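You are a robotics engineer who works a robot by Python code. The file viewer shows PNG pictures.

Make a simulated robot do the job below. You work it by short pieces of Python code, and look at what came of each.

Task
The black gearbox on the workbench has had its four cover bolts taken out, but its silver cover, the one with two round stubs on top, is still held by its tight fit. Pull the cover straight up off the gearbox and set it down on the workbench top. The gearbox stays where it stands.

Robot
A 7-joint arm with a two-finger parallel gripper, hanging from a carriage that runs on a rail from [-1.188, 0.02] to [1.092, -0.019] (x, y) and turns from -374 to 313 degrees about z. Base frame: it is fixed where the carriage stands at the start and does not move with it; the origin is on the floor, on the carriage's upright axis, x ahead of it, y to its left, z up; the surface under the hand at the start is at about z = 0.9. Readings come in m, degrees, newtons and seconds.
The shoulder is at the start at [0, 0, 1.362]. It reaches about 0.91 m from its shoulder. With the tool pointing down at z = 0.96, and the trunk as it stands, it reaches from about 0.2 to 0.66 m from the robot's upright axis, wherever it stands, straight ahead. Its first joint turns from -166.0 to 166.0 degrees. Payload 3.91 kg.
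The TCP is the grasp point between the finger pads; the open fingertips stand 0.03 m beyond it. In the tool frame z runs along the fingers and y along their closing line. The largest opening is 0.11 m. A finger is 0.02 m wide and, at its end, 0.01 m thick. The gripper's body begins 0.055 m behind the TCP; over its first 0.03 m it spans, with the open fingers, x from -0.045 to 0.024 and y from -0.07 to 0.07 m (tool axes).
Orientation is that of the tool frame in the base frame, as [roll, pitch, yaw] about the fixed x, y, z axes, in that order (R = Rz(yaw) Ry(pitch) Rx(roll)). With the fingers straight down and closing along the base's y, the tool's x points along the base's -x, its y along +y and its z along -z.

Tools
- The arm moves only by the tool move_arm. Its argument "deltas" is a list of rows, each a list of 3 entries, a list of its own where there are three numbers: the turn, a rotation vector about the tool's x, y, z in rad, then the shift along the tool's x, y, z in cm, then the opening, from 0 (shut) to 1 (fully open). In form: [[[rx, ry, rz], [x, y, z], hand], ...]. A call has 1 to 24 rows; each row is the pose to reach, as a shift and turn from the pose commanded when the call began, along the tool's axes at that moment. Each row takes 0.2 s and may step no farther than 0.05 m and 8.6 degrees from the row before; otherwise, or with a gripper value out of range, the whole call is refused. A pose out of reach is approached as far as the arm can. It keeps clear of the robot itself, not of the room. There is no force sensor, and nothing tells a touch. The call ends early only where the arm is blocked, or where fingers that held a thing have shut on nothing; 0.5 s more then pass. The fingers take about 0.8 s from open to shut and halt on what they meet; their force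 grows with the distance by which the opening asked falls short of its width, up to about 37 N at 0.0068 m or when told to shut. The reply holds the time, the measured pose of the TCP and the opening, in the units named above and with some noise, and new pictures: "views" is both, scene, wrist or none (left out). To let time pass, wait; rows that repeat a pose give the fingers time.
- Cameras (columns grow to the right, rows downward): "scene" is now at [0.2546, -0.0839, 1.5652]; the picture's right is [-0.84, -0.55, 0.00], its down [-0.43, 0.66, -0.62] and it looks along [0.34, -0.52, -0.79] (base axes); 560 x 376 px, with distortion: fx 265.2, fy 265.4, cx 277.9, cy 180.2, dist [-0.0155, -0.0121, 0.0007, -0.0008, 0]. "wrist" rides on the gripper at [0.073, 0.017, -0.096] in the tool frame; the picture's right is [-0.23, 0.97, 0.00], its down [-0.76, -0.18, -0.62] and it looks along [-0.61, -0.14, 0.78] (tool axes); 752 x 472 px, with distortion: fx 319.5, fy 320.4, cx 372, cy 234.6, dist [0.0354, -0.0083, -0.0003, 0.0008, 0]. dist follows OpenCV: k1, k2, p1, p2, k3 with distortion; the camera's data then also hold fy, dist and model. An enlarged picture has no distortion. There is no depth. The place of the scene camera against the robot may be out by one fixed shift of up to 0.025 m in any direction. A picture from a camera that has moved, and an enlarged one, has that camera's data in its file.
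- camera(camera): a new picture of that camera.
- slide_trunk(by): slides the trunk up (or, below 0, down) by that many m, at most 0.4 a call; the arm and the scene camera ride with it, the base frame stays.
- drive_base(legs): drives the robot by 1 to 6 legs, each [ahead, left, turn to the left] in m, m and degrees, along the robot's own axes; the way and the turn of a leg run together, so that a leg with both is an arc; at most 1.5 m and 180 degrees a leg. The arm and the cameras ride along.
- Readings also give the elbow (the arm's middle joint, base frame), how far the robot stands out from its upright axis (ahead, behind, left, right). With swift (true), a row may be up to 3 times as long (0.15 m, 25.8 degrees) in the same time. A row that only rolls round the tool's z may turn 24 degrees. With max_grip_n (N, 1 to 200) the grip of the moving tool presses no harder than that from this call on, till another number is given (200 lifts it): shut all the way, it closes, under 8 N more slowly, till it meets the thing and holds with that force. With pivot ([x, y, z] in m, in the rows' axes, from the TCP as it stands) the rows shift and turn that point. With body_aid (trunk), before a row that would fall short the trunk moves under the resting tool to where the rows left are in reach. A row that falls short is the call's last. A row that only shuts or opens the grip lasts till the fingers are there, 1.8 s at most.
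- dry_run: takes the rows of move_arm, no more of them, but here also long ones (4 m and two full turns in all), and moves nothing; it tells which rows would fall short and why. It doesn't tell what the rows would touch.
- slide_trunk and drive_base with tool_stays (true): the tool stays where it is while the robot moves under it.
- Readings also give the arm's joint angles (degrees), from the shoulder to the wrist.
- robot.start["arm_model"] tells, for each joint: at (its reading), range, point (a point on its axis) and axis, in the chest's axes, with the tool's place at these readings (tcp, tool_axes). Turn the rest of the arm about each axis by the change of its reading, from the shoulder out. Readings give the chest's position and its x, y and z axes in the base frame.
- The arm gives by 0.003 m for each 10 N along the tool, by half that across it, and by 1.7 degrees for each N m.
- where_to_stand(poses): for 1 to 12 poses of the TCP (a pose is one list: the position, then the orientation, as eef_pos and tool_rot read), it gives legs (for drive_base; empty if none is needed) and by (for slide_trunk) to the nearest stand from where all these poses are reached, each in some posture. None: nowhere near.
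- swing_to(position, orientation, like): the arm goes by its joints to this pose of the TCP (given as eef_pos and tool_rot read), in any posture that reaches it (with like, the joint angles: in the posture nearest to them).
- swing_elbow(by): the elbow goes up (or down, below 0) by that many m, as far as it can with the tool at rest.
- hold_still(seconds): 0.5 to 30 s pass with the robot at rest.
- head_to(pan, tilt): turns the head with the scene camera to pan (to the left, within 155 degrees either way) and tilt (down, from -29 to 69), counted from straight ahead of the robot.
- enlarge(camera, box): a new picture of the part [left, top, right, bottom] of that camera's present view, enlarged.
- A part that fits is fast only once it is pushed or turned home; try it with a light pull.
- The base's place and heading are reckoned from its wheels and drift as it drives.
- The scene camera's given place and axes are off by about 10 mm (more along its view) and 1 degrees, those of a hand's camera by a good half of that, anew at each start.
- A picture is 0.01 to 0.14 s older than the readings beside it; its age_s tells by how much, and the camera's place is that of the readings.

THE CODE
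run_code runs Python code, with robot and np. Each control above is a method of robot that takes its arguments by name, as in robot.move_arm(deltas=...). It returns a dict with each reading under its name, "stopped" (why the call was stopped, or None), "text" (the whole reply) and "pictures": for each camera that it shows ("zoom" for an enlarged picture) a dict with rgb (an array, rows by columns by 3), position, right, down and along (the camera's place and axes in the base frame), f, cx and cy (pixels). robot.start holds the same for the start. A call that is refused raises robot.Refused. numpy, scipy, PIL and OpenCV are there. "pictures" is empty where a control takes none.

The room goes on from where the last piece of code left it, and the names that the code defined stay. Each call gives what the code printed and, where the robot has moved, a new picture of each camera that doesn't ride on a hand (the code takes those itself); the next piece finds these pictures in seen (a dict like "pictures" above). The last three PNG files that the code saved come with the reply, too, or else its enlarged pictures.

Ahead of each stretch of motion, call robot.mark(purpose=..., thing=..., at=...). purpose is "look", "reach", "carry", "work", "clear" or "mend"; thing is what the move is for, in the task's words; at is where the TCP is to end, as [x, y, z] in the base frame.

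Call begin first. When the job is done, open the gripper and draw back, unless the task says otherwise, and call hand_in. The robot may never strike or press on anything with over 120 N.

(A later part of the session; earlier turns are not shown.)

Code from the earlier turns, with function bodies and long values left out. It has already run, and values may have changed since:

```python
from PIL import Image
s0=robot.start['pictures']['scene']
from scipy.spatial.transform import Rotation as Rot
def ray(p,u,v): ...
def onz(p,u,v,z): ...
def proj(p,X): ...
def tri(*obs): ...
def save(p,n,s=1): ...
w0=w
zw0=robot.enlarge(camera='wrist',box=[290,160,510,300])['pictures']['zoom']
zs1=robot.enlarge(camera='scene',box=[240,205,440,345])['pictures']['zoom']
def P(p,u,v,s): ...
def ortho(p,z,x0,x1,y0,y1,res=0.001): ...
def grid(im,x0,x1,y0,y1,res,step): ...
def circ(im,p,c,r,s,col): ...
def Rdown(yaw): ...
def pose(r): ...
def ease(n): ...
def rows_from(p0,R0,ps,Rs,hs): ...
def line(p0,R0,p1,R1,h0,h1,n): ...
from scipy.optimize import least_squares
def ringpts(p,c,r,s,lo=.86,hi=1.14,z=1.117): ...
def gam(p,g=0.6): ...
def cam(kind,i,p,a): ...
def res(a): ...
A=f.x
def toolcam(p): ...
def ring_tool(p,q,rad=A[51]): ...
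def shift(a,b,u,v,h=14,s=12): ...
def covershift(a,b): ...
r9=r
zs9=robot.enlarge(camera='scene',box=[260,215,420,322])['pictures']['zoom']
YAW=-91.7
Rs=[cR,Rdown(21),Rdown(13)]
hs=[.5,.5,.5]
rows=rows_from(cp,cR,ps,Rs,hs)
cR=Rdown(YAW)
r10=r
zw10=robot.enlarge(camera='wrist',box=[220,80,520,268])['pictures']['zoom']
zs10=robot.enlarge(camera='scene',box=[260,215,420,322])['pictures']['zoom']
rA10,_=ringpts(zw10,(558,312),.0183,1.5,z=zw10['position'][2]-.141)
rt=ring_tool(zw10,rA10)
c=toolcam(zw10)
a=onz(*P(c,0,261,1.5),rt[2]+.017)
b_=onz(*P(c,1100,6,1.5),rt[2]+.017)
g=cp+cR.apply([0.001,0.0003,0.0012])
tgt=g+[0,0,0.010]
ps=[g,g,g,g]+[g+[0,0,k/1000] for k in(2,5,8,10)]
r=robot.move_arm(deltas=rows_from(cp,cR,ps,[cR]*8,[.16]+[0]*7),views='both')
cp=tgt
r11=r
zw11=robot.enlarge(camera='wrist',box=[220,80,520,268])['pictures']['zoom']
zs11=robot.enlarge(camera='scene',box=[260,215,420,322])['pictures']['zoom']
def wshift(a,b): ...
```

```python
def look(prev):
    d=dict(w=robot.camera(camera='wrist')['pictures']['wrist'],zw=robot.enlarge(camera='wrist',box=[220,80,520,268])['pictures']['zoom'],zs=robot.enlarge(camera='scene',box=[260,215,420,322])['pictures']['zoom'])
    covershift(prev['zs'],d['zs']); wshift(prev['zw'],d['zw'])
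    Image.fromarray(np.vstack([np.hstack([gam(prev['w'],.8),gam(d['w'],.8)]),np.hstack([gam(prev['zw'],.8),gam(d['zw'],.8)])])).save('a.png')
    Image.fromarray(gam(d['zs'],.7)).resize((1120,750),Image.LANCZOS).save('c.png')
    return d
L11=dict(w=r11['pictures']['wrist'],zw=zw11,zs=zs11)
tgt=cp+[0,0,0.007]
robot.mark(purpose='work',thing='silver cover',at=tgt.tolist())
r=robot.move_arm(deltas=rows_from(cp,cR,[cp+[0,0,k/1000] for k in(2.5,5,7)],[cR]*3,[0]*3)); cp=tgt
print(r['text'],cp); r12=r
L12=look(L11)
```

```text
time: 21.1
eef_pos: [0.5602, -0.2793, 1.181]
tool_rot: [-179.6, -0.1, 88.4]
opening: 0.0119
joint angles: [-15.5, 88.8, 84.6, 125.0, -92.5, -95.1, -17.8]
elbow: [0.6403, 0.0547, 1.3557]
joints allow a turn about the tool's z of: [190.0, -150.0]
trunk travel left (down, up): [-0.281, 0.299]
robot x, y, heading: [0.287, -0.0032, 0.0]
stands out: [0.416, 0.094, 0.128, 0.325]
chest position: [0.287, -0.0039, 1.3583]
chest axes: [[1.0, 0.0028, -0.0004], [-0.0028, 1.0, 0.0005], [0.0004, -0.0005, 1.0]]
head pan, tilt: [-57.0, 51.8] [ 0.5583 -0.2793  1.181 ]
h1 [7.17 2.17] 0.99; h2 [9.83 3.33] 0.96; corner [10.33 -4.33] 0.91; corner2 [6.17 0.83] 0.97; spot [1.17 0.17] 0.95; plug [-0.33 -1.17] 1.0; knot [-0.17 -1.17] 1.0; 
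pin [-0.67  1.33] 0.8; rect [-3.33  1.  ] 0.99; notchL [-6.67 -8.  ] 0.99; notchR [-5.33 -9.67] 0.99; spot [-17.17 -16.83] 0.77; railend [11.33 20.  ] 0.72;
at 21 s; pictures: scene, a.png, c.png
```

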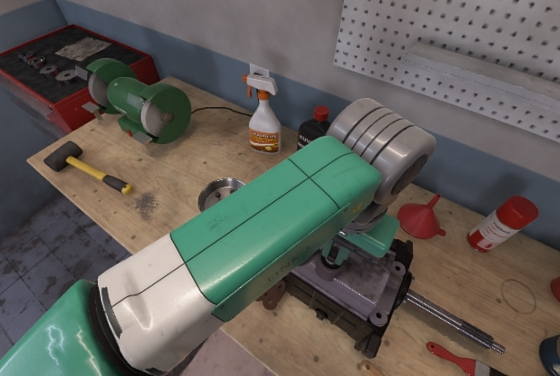

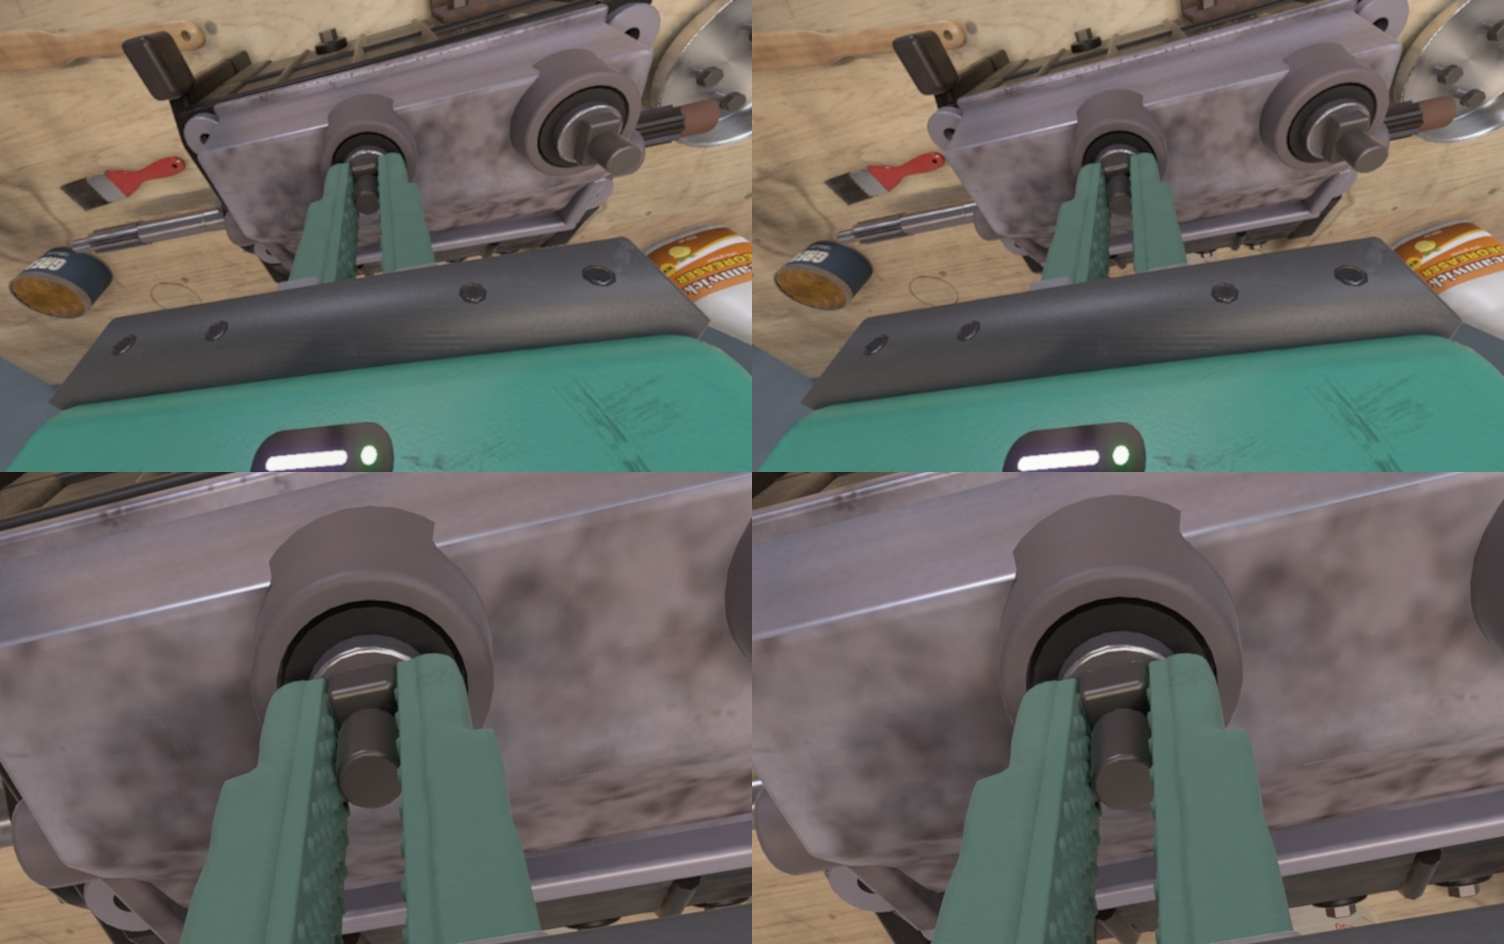

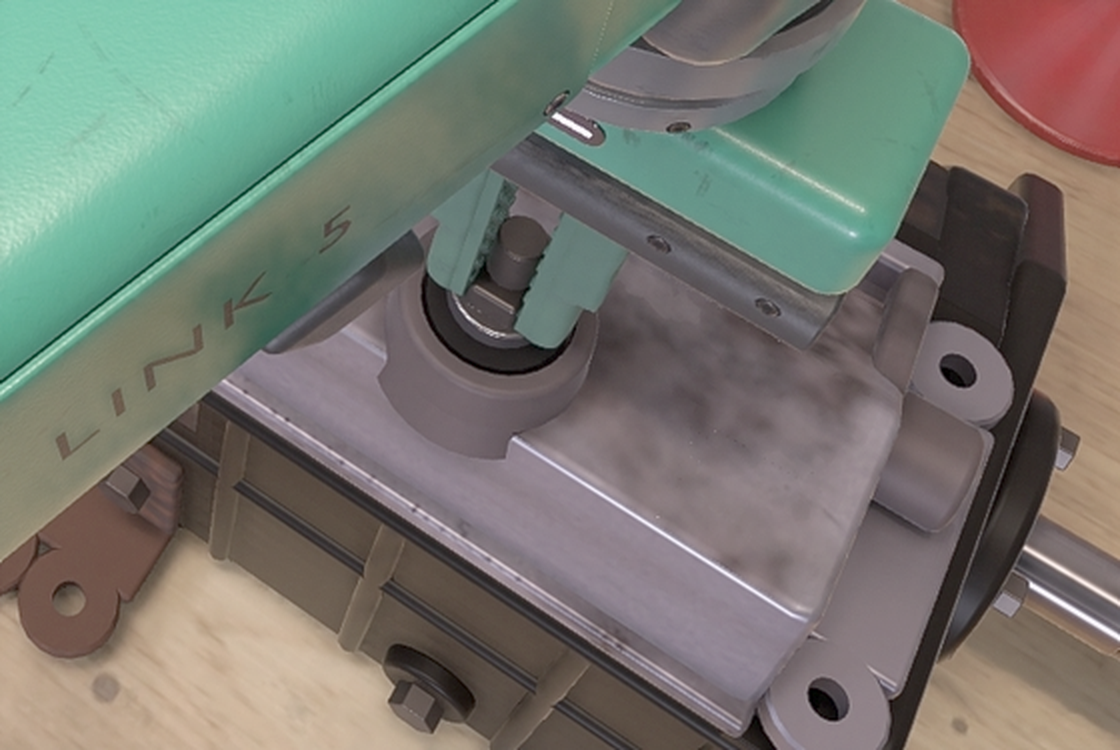

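```python
tgt=cp+[0,0,0.08]
robot.mark(purpose='work',thing='silver cover',at=tgt.tolist())
r=robot.move_arm(deltas=line(cp,cR,tgt,cR,0,0,8)); cp=tgt
print(r['text'],cp); r13=r
L13=look(L12)
```

```text
time: 23.3
eef_pos: [0.5591, -0.2796, 1.2612]
tool_rot: [-179.9, -0.1, 88.5]
opening: 0.0119
joint angles: [-15.5, 97.9, 76.5, 122.5, -104.1, -97.0, -17.1]
elbow: [0.634, 0.054, 1.4137]
joints allow a turn about the tool's z of: [190.0, -140.0]
trunk travel left (down, up): [-0.281, 0.299]
robot x, y, heading: [0.287, -0.0032, 0.0]
stands out: [0.419, 0.094, 0.129, 0.324]
chest position: [0.287, -0.004, 1.3582]
chest axes: [[1.0, 0.0028, -0.0005], [-0.0028, 1.0, 0.0004], [0.0005, -0.0004, 1.0]]
head pan, tilt: [-57.0, 51.8] [ 0.5583 -0.2793  1.261 ]
h1 [-18.83   8.67] 0.76; h2 [-12.67  -2.17] 0.95; corner [ 9.5 18. ] 0.69; corner2 [ 20. -14.] 0.53; spot [-20.    16.17] 0.17; plug [ 0.  -0.5] 1.0; knot [ 0.  -0.5] 1.0; 
pin [1.   0.67] 0.85; rect [-0.33  0.  ] 1.0; notchL [-1.67 -5.  ] 1.0; notchR [-0.83 -5.  ] 0.99; spot [-5.17 -9.67] 1.0; railend [-2.5 -8. ] 0.99;
at 23 s; pictures: scene, a.png, c.png
```

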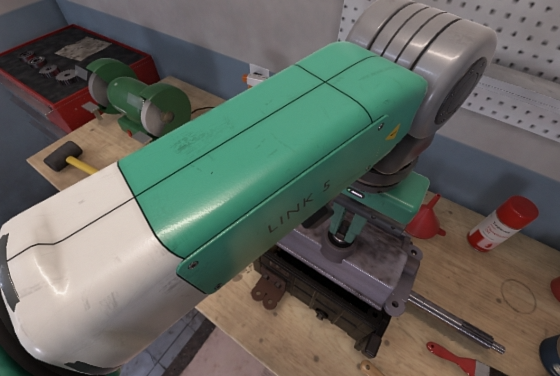

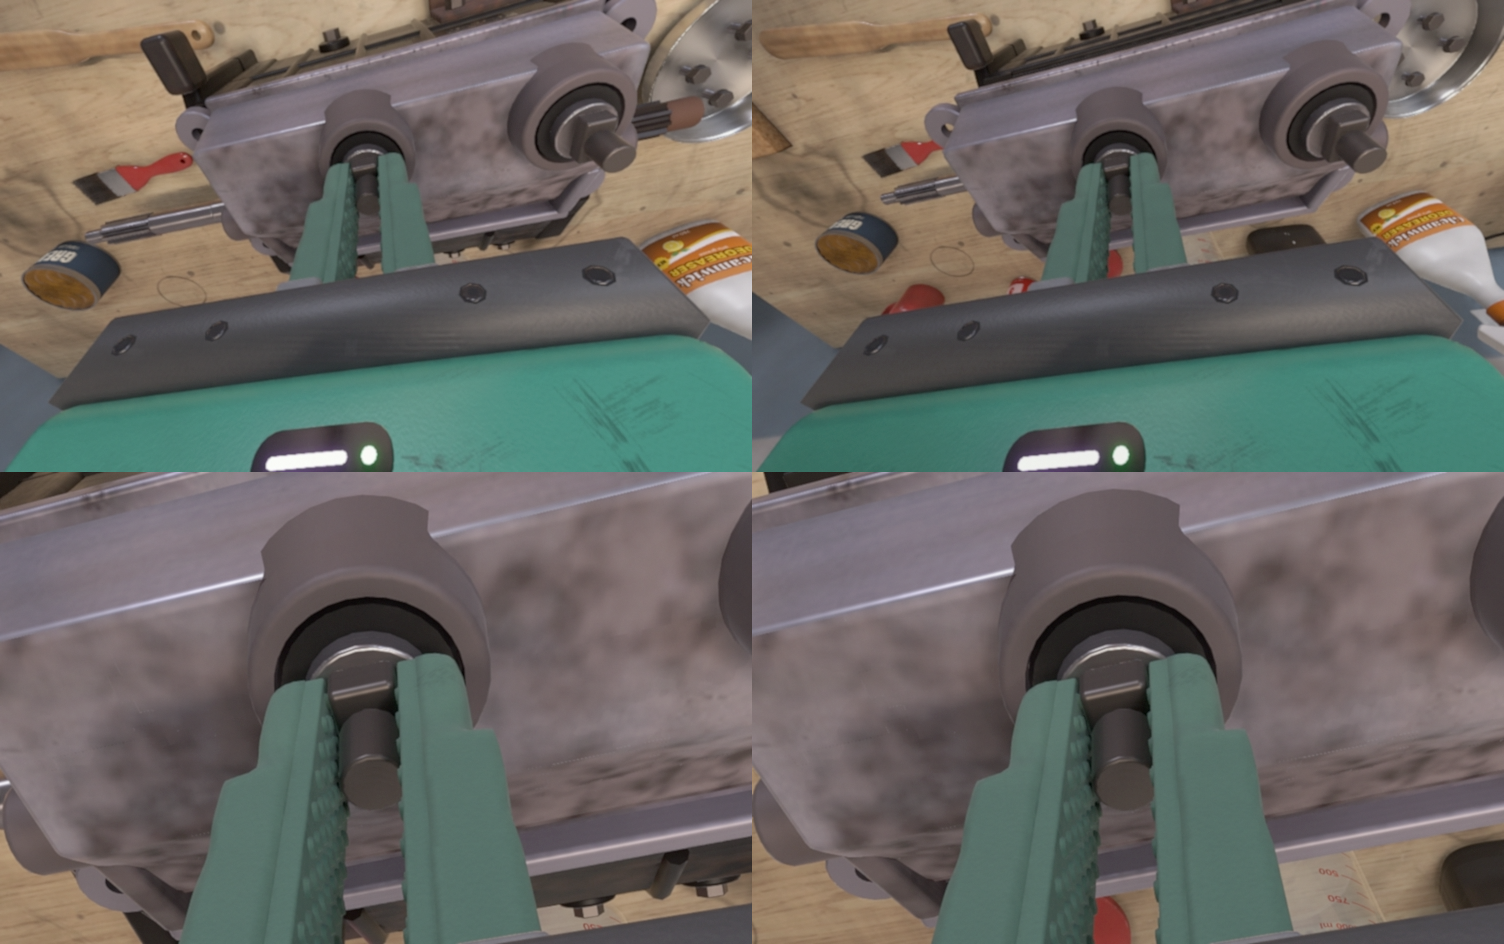

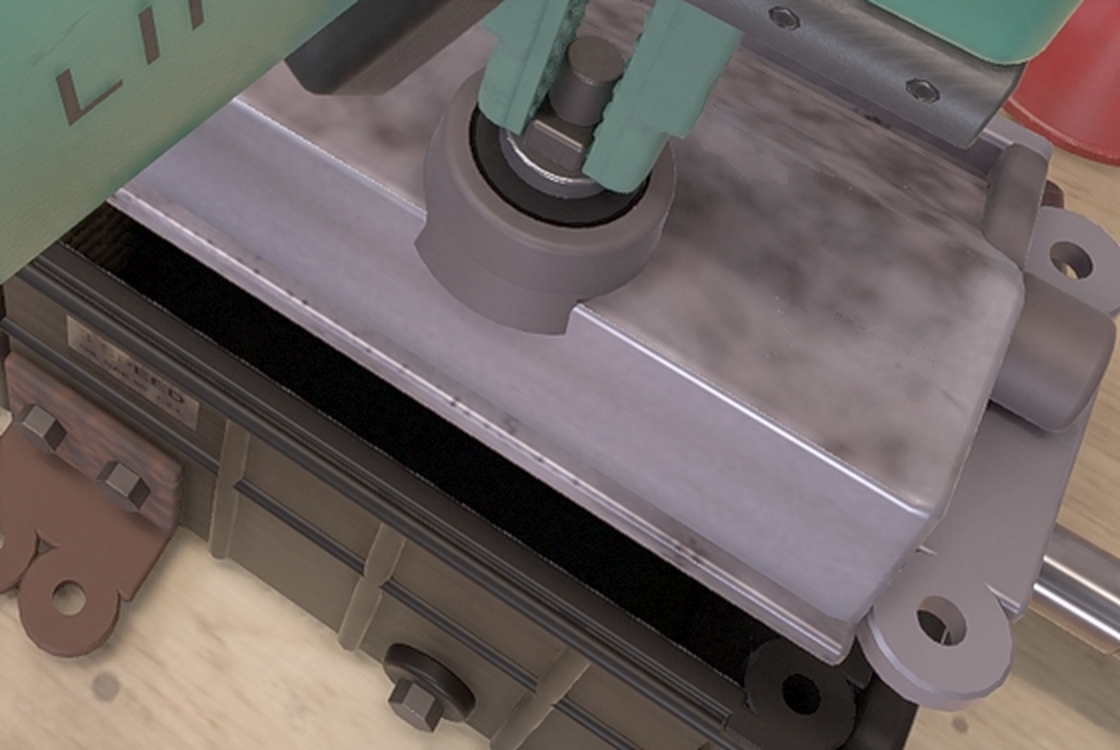

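```python
zsL=robot.enlarge(camera='scene',box=[340,180,560,376])['pictures']['zoom']
b=(-0.05,0.55,-0.75,-0.25,0.0008)
ims=[grid(ortho(c,.897,*b),*b,0.05) for c in (cam('s',2,zsL,A),cam('s',0,s0,A),cam('w',0,w0,A))]
def wcam(p,r_):
    c=toolcam(p); P_,R_=pose(r_); q=dict(c); q['position']=P_+R_.apply(c['position'])
    for k in('right','down','along'): q[k]=R_.apply(c[k])
    return q
ims.append(grid(ortho(wcam(L13['w'],r13),.897,*b),*b,0.05))
Image.fromarray(np.vstack([np.hstack(ims[:2]),np.hstack(ims[2:])])).save('a.png')
# cover model in the tool frame while it was seated
w11=L11['w']; c=toolcam(w11); zr=0.0391
F={'pinA':((367,199),zr-.0305),'pinB':((622,154),zr-.0305),'notchL':((327,124),zr+.017),'notchR':((393,108),zr+.017),'h2':((202,135),zr+.061),'h3':((632,33),zr+.061),'spot':((264,97),zr+.064),'notchB':((534,77),zr+.017),'h1':((268,253),zr+.061)}
M={n:onz(c,*uv,z) for n,(uv,z) in F.items()}
for n in M: print(n,M[n])
def coverpose(w,guess=np.zeros(6)):
    obs={}
    for n,(uv,z) in F.items():
        d,m=shift(w11,w,*uv,h=9,s=22)
        if m>.8: obs[n]=np.array(uv)+d
    piv=np.array([0.001,0,.022])
    f=least_squares(lambda a:np.concatenate([proj(c,Rot.from_rotvec(a[:3]).apply(M[n]-piv)+piv+a[3:])-obs[n] for n in obs]),guess,loss='soft_l1',x_scale=[.01]*3+[.001]*3)
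    print(list(obs),np.round(f.fun,1)); print('rot',np.degrees(f.x[:3]),'shift mm',f.x[3:]*1000); return f.x
coverpose(L12['w']);x13=coverpose(L13['w'])
save(zsL,'b.png',2)
```

```text
pinA [0.0032 0.0003 0.0086]
pinB [0.0012 0.0945 0.0086]
notchL [ 0.0205 -0.0166  0.0561]
notchR [0.0209 0.0166 0.0561]
h2 [ 0.0169 -0.1067  0.1001]
h3 [0.0156 0.1456 0.1001]
spot [ 0.0293 -0.0591  0.1031]
notchB [0.0197 0.0805 0.0561]
h1 [-0.087  -0.1084  0.1001]
['pinA', 'pinB', 'notchL', 'notchR', 'h2', 'h3', 'spot', 'notchB'] [-0.  -0.5  0.2 -0.2 -0.2  0.6  0.1  0.5 -1.1  0.5  0.1 -0.3 13.  -2.6
 -0.5  0.6]
rot [1.1822 3.4206 0.0655] shift mm [-0.0481 -0.075   0.1979]
['pinB', 'notchL', 'notchR', 'h2', 'spot', 'notchB'] [ -0.4  -0.2   0.4   0.4  -1.1   0.6 -15.  -19.2  11.2   2.9   1.2  -0.7]
rot [-3.3523  3.3305 -1.5432] shift mm [ 0.2376 -2.6545  2.6756]
at 23 s; pictures: a.png, b.png
```

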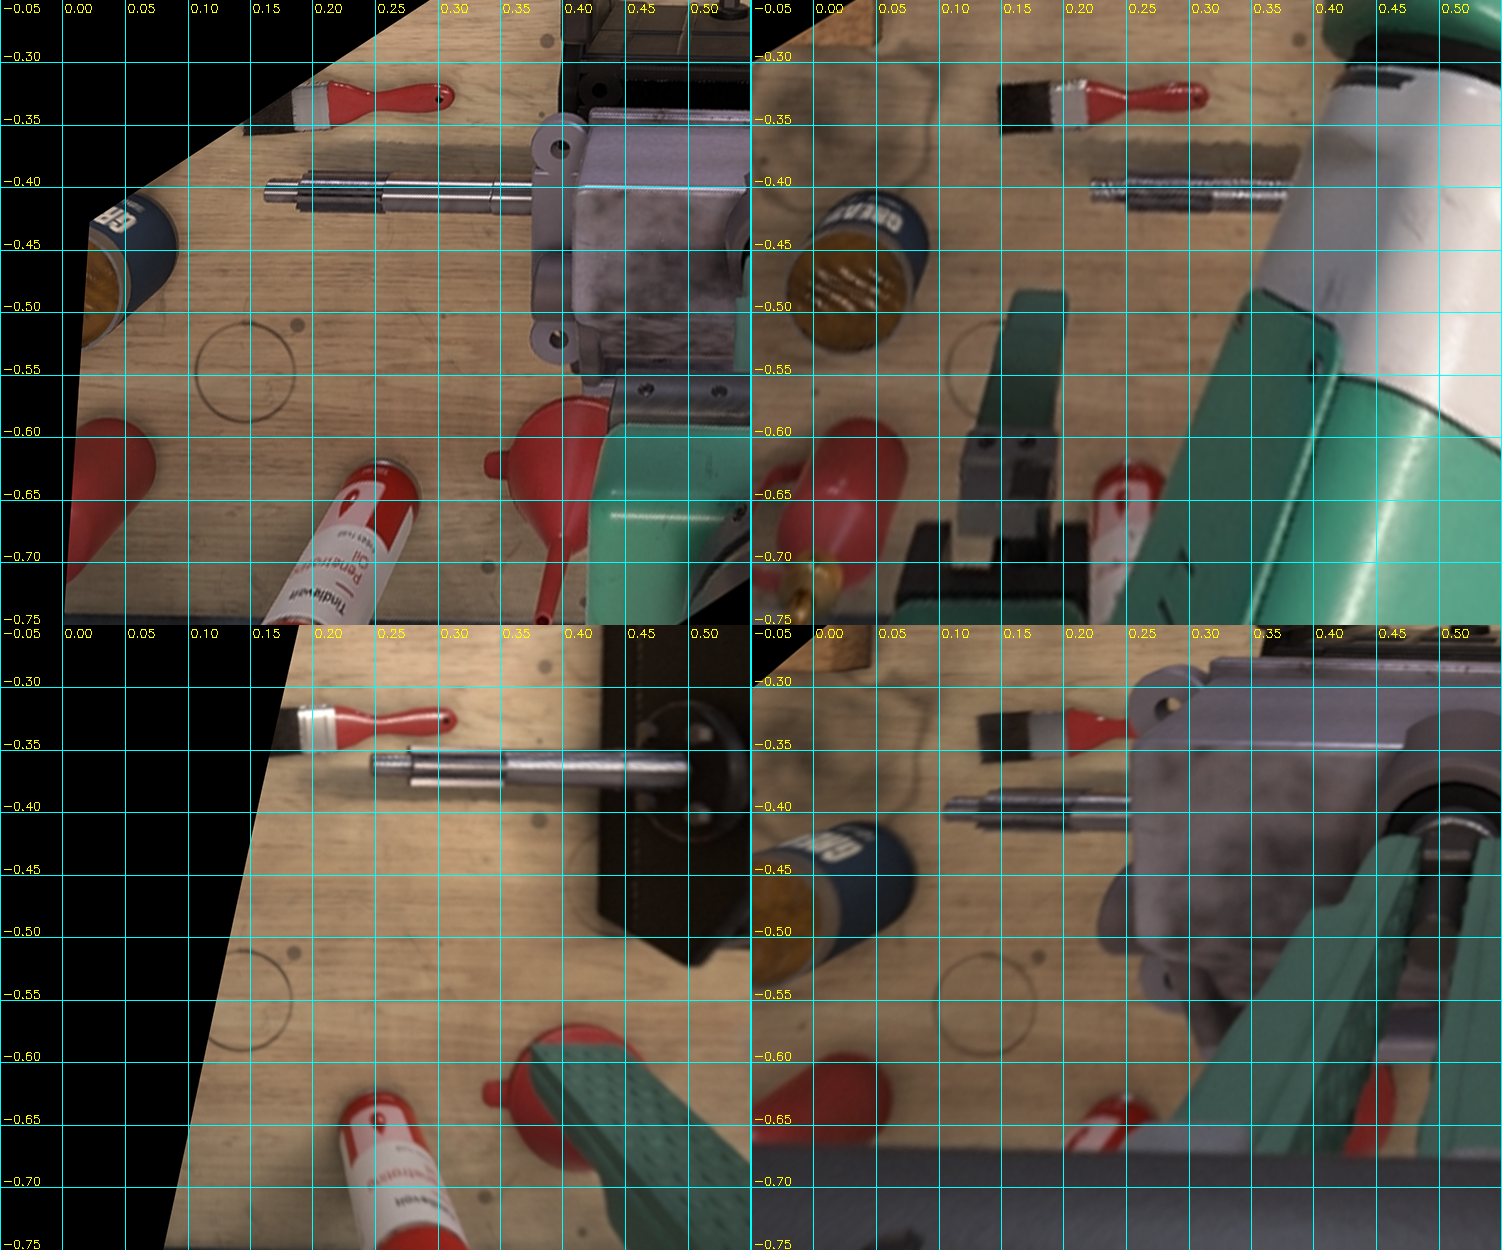

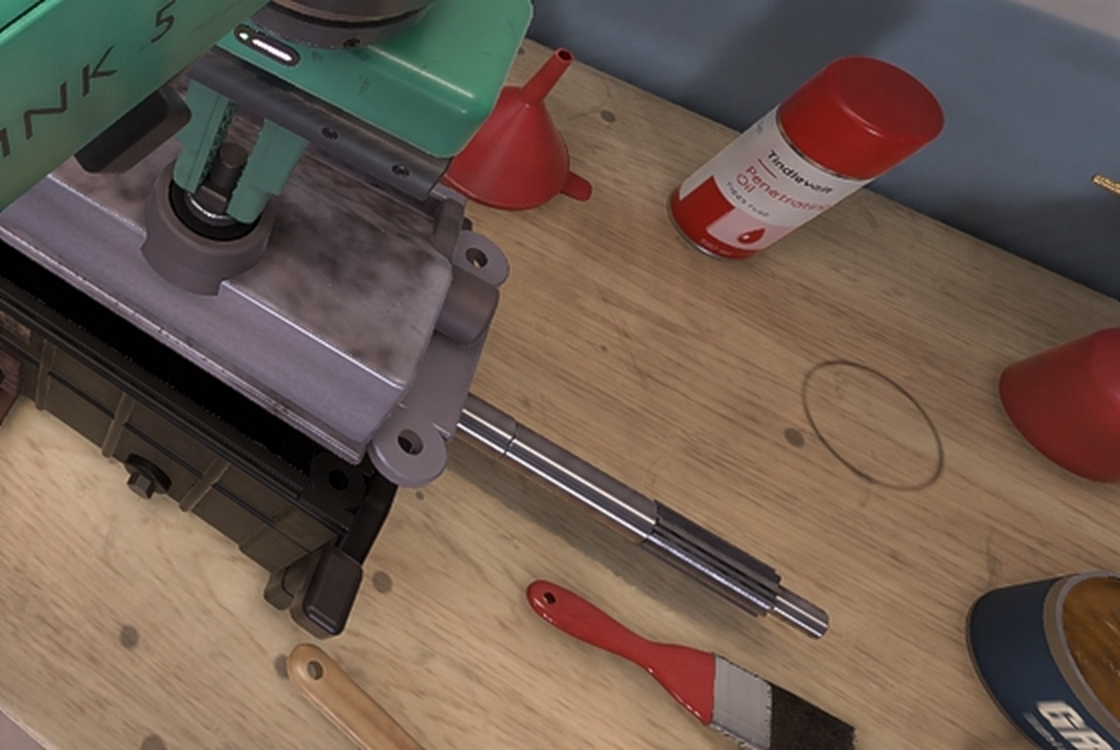

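```python
tgt=np.array([0.239,-0.441,1.205]); Rt=Rdown(-88.7)
n=15; s=ease(n); t=np.arange(1,n+1)/n
u=np.clip((t-.55)/.45,0,1); sz=u*u*(3-2*u)
ps=[np.r_[cp[:2]+(tgt-cp)[:2]*a,cp[2]+(tgt-cp)[2]*b_] for a,b_ in zip(s,sz)]
rows=rows_from(cp,cR,ps,[Rdown(-91.7+3*a) for a in s],[0]*n)
dr=robot.dry_run(deltas=rows+rows_from(cp,cR,[np.array([0.239,-0.438,1.0])],[Rot.from_euler('x',-8,degrees=True)*Rt],[0]))['text']; print(dr)
if dr.startswith('every row'):
    robot.mark(purpose='carry',thing='silver cover',at=[0.239,-0.441,1.005])
    r=robot.move_arm(deltas=rows,views='both'); cp,cR=tgt,Rt
    print(r['text']); r14=r
    w14=r['pictures']['wrist']
    zs14=robot.enlarge(camera='scene',box=[240,160,560,376])['pictures']['zoom']
    zw14=robot.enlarge(camera='wrist',box=[220,80,520,268])['pictures']['zoom']
    wshift(L13['zw'],zw14)
    Image.fromarray(np.vstack([gam(w14,.8),gam(zw14,.8)])).save('a.png')
    Image.fromarray(gam(zs14,.75)).resize((1120,750),Image.LANCZOS).save('b.png')
```

```text
every row is in reach
time: 26.7
eef_pos: [0.239, -0.4426, 1.2053]
tool_rot: [-179.8, -0.1, 91.4]
opening: 0.0119
joint angles: [39.9, 102.8, 90.2, 113.9, -101.8, -84.5, -64.5]
elbow: [0.5306, -0.2563, 1.4385]
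joints allow a turn about the tool's z of: [230.0, -110.0]
trunk travel left (down, up): [-0.281, 0.299]
robot x, y, heading: [0.287, -0.0032, 0.0]
stands out: [0.328, 0.105, 0.1, 0.49]
chest position: [0.2878, -0.0046, 1.3574]
chest axes: [[1.0, 0.0028, 0.0001], [-0.0028, 1.0, 0.0007], [-0.0001, -0.0007, 1.0]]
head pan, tilt: [-57.0, 51.8]
pin [0.67 1.83] 0.83; rect [10.33 -1.17] 0.94; notchL [-0.5 -1.5] 0.99; notchR [-0.33 -1.33] 0.97; spot [-1.33 -4.33] 0.98; railend [15. 20.] 0.98;
at 27 s; pictures: scene, a.png, b.png
```

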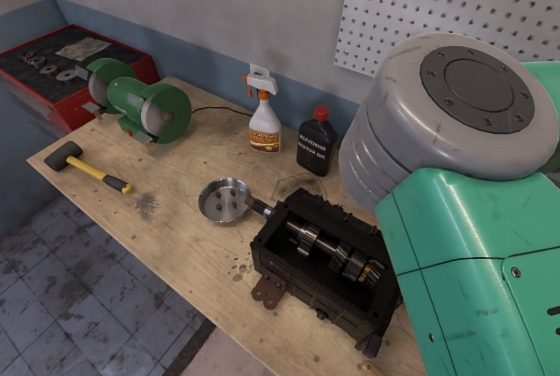

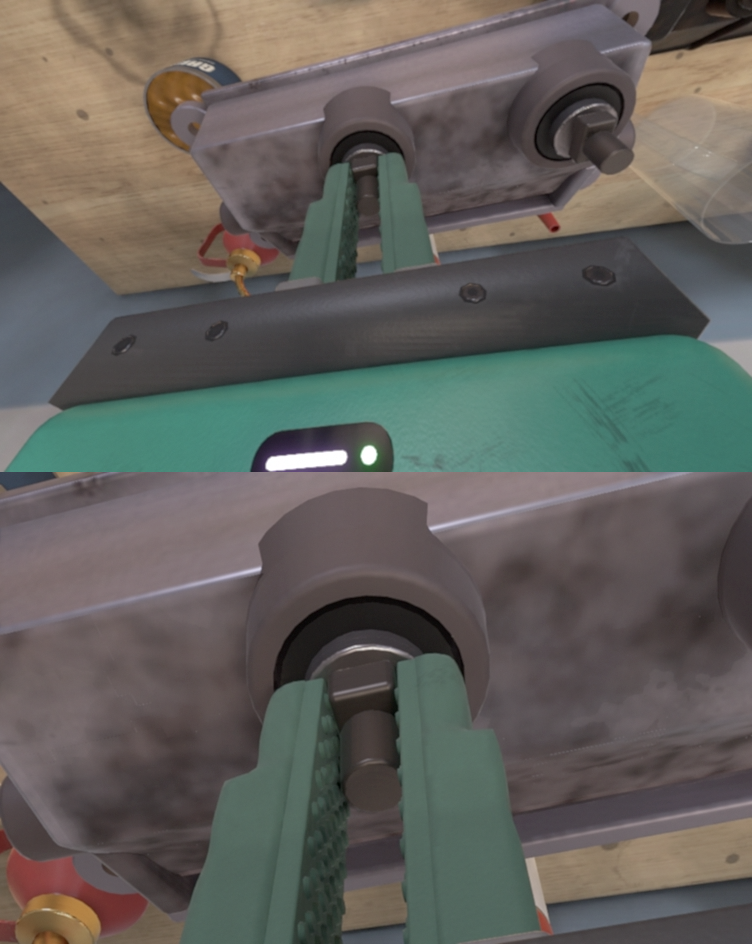

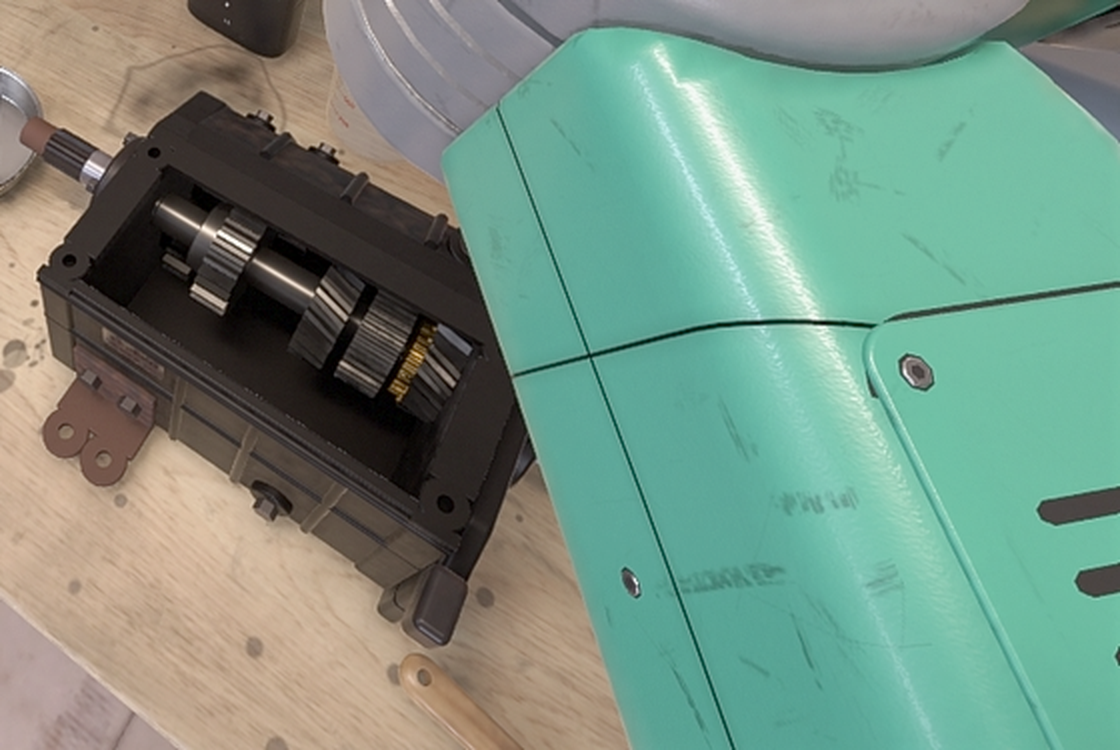

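```python
ct=toolcam(w11); piv=np.array([0.001,0,.022])
def xf(a,X): return Rot.from_rotvec(a[:3]).apply(X-piv)+piv+a[3:]
def coverpose(w,guess):
    obs={}
    for n,(uv,z) in F.items():
        pr=proj(ct,xf(guess,M[n])); off=np.round(pr-uv).astype(int)
        w_=dict(rgb=np.roll(w['rgb'],(-off[1],-off[0]),(0,1)))
        d,m=shift(w11,w_,*uv,h=9,s=5)
        if m>.7 and np.abs(d).max()<4.9: obs[n]=np.array(uv)+d+off
    f=least_squares(lambda a:np.r_[np.concatenate([proj(ct,xf(a,M[n]))-obs[n] for n in obs]),a[3:]/.002],guess,loss='soft_l1',f_scale=.5,x_scale=[.01]*3+[.001]*3)
    print(list(obs),np.round(f.fun,1)); print('rot',np.degrees(f.x[:3]),'shift mm',f.x[3:]*1000); return f.x
x14=coverpose(w14,np.r_[np.radians([1.3,5.8,0]),0,0,0])
p14,R14=pose(r14); p11,R11=pose(r11)
Rc=R14*Rot.from_rotvec(x14[:3])*R11.inv(); print('cover rot in base',Rc.as_euler('xyz',degrees=True))
b=(-0.05,0.65,-0.75,-0.25,0.0007)
Image.fromarray(grid(ortho(wcam(w14,r14),.897,*b),*b,0.05)).save('a.png')
c0=cam('w',0,zw0,A); cs=cam('s',1,zs1,A)
print('bolts',tri(P(c0,405,327,1.5),P(cs,939,399,2)),tri(P(c0,573,298,1.5),P(cs,897,509,2)))
print('plate base',onz(*P(c0,135,192,1.5),.905),onz(*P(c0,832,68,1.5),.905))
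```

```text
['pinA', 'notchL', 'notchR', 'h2', 'h3', 'notchB', 'h1'] [-0.  -1.9  0.1  0.2  0.5  0.3 -0.7 -0.6  0.4 -0.6 -1.4  1.7  0.2  1.7
  0.   0.1  0.5]
rot [1.4349 5.6502 0.4667] shift mm [0.0759 0.1756 0.9152]
cover rot in base [5.8796 1.304  2.4801]
bolts (array([ 0.4103, -0.3768,  1.0303]), [0.00013458515162299346, 0.00013458515162294052]) (array([ 0.4118, -0.3302,  1.029 ]), [5.014321775944313e-05, 5.014321775951909e-05])
plate base [ 0.4233 -0.4777  0.905 ] [ 0.4286 -0.237   0.905 ]
at 27 s; pictures: a.png
```

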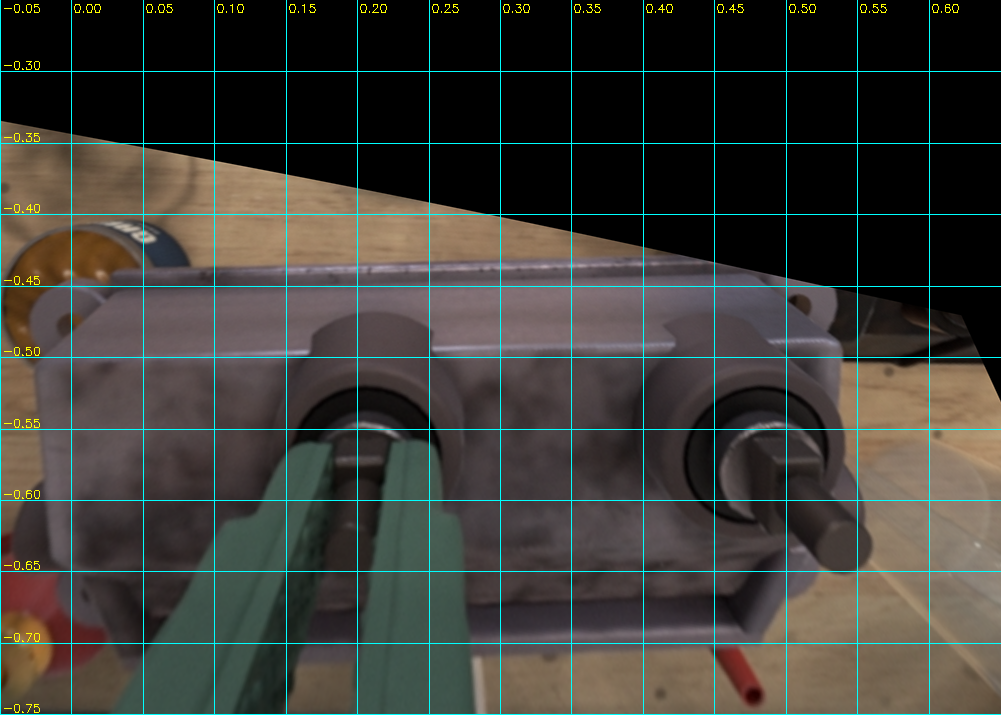

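```python
tgt=np.array([0.2375,-0.449,1.028]); Rt=Rot.from_euler('xy',[-5.8,-1.2],degrees=True)*cR
n=13; t=np.arange(1,n+1)/n; sm=lambda u:(lambda v:v*v*(3-2*v))(np.clip(u,0,1))
sz=1-(1-sm(t))**1.25; sx=sm(t/.5); dv=(Rt*cR.inv()).as_rotvec()
ps=[np.r_[cp[:2]+(tgt-cp)[:2]*a,cp[2]+(tgt-cp)[2]*b_] for a,b_ in zip(sx,sz)]
rows=rows_from(cp,cR,ps,[Rot.from_rotvec(dv*k)*cR for k in sm(t/.8)],[0]*n)
robot.mark(purpose='carry',thing='silver cover',at=[0.2375,-0.449,1.006])
r=robot.move_arm(deltas=rows,views='both'); cp,cR=tgt,Rt
print(r['text']); r15=r
w15=r['pictures']['wrist']
x15=coverpose(w15,x14)
p15,R15=pose(r15); print('cover rot in base',(R15*Rot.from_rotvec(x15[:3])*R11.inv()).as_euler('xyz',degrees=True))
Image.fromarray(gam(w15,.85)).resize((1504,944),Image.LANCZOS).save('a.png')
zs15=robot.enlarge(camera='scene',box=[340,180,560,376])['pictures']['zoom'];save(zs15,'b.png',2)
```

```text
time: 29.6
eef_pos: [0.2373, -0.4473, 1.06]
tool_rot: [179.1, 5.4, 91.4]
opening: 0.012
joint angles: [42.4, 92.4, 106.1, 115.4, -79.7, -73.5, -70.9]
elbow: [0.5276, -0.2701, 1.3605]
joints allow a turn about the tool's z of: [240.0, -120.0]
trunk travel left (down, up): [-0.28, 0.3]
robot x, y, heading: [0.287, -0.0032, 0.0]
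stands out: [0.328, 0.109, 0.1, 0.483]
chest position: [0.2868, -0.004, 1.3559]
chest axes: [[1.0, 0.0027, 0.0001], [-0.0027, 1.0, 0.0003], [-0.0001, -0.0003, 1.0]]
head pan, tilt: [-57.0, 51.9]
stopped in row 13: the arm was blocked; the commanded pose is now the measured one
['pinA', 'pinB', 'notchL', 'notchR', 'notchB'] [-0.1  0.1 -0.2 -0.3 -0.2  0.1  0.2 -0.1  0.3  0.2 -0.1  0.  -0. ]
rot [ 0.4297 10.0743  0.0909] shift mm [-0.2365  0.0184 -0.0071]
cover rot in base [ 4.7559 -0.7914  2.8698]
at 30 s; pictures: scene, a.png, b.png
```

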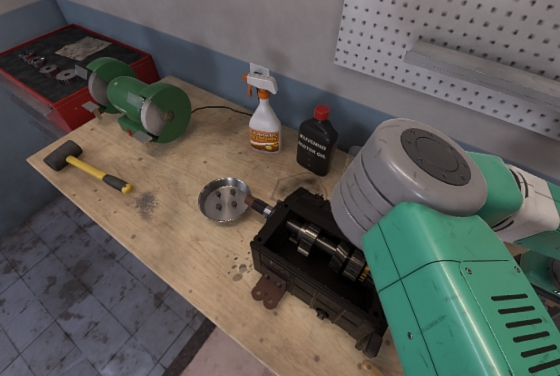

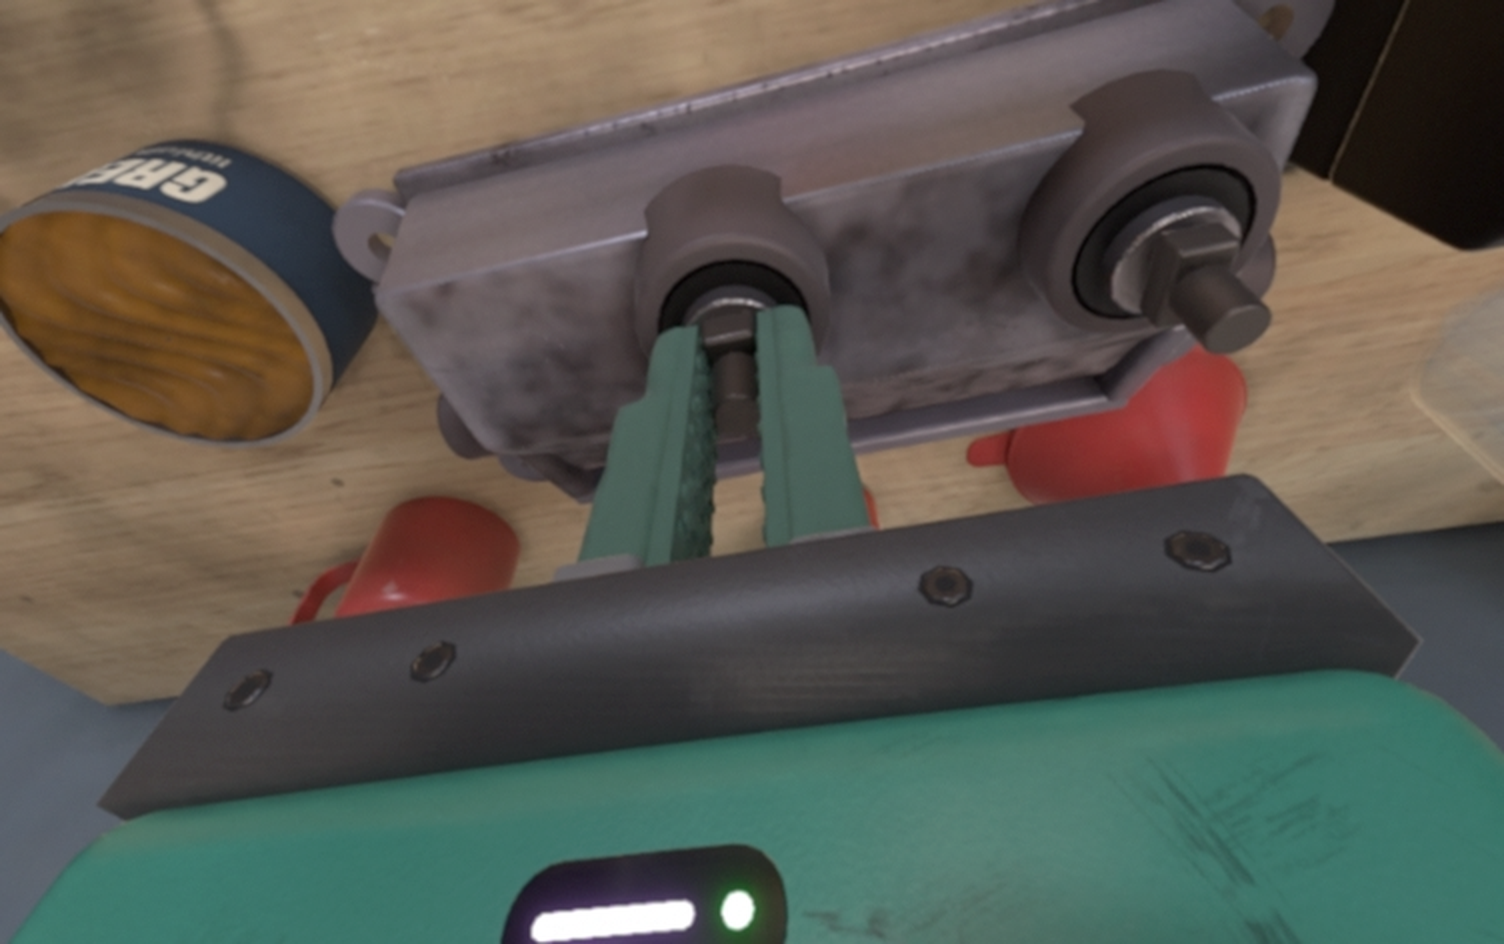

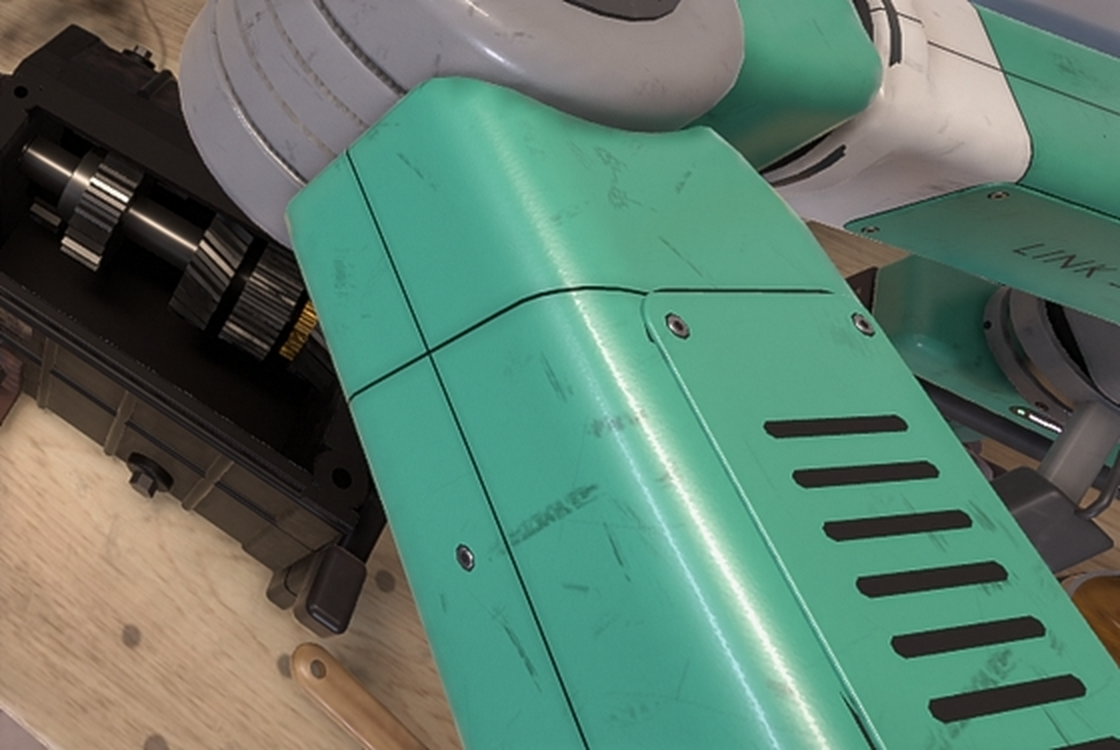

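```python
zg=robot.enlarge(camera='scene',box=[245,185,405,330])['pictures']['zoom']
b=(0.43,0.73,-0.43,-0.23,0.0003)
def G(p,g): q=dict(p); q['rgb']=gam(p,g); return q
Image.fromarray(np.vstack([grid(ortho(G(cam('s',2,zs14,A),.5),z,*b),*b,0.05) for z in(1.058,1.005)])).save('a.png')
zk=robot.enlarge(camera='scene',box=[467,260,560,345])['pictures']['zoom']
Image.fromarray(gam(zk,.6)).resize((1120,750),Image.LANCZOS).save('b.png')
zt=robot.enlarge(camera='wrist',box=[100,0,700,260])['pictures']['zoom']
Image.fromarray(gam(zt,.9)).resize((1504,944),Image.LANCZOS).save('c.png')
am=robot.start['arm_model']
def fk(r_):
    R=Rot.identity(); t=np.zeros(3)
    for q,q0,pt,ax in zip(r_['joint angles'],am['at'],am['point'],am['axis']):
        Rj=Rot.from_rotvec(np.array(ax)/np.linalg.norm(ax)*np.radians(q-q0)); pt=np.array(pt)
        t=t+R.apply(pt-Rj.apply(pt)); R=R*Rj
    return np.array(r_['chest position'])+np.array(r_['chest axes']).T@(R.apply(am['tcp'])+t)
for r_ in(r10,r11,r14,r15):
    p,R=pose(r_); print(p,fk(r_),r_['pictures']['wrist']['position']-R.apply([.073,.017,-.096]))
```

```text
[ 0.5598 -0.28    1.1668] [ 0.5588 -0.2804  1.1655] [ 0.5575 -0.2817  1.1652]
[ 0.56   -0.2798  1.1667] [ 0.5591 -0.2798  1.1655] [ 0.5593 -0.2811  1.1646]
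[ 0.239  -0.4426  1.2053] [ 0.24   -0.4432  1.2063] [ 0.2389 -0.443   1.2055]
[ 0.2373 -0.4473  1.06  ] [ 0.2369 -0.4473  1.0607] [ 0.2374 -0.4491  1.06  ]
at 30 s; pictures: a.png, b.png, c.png
```

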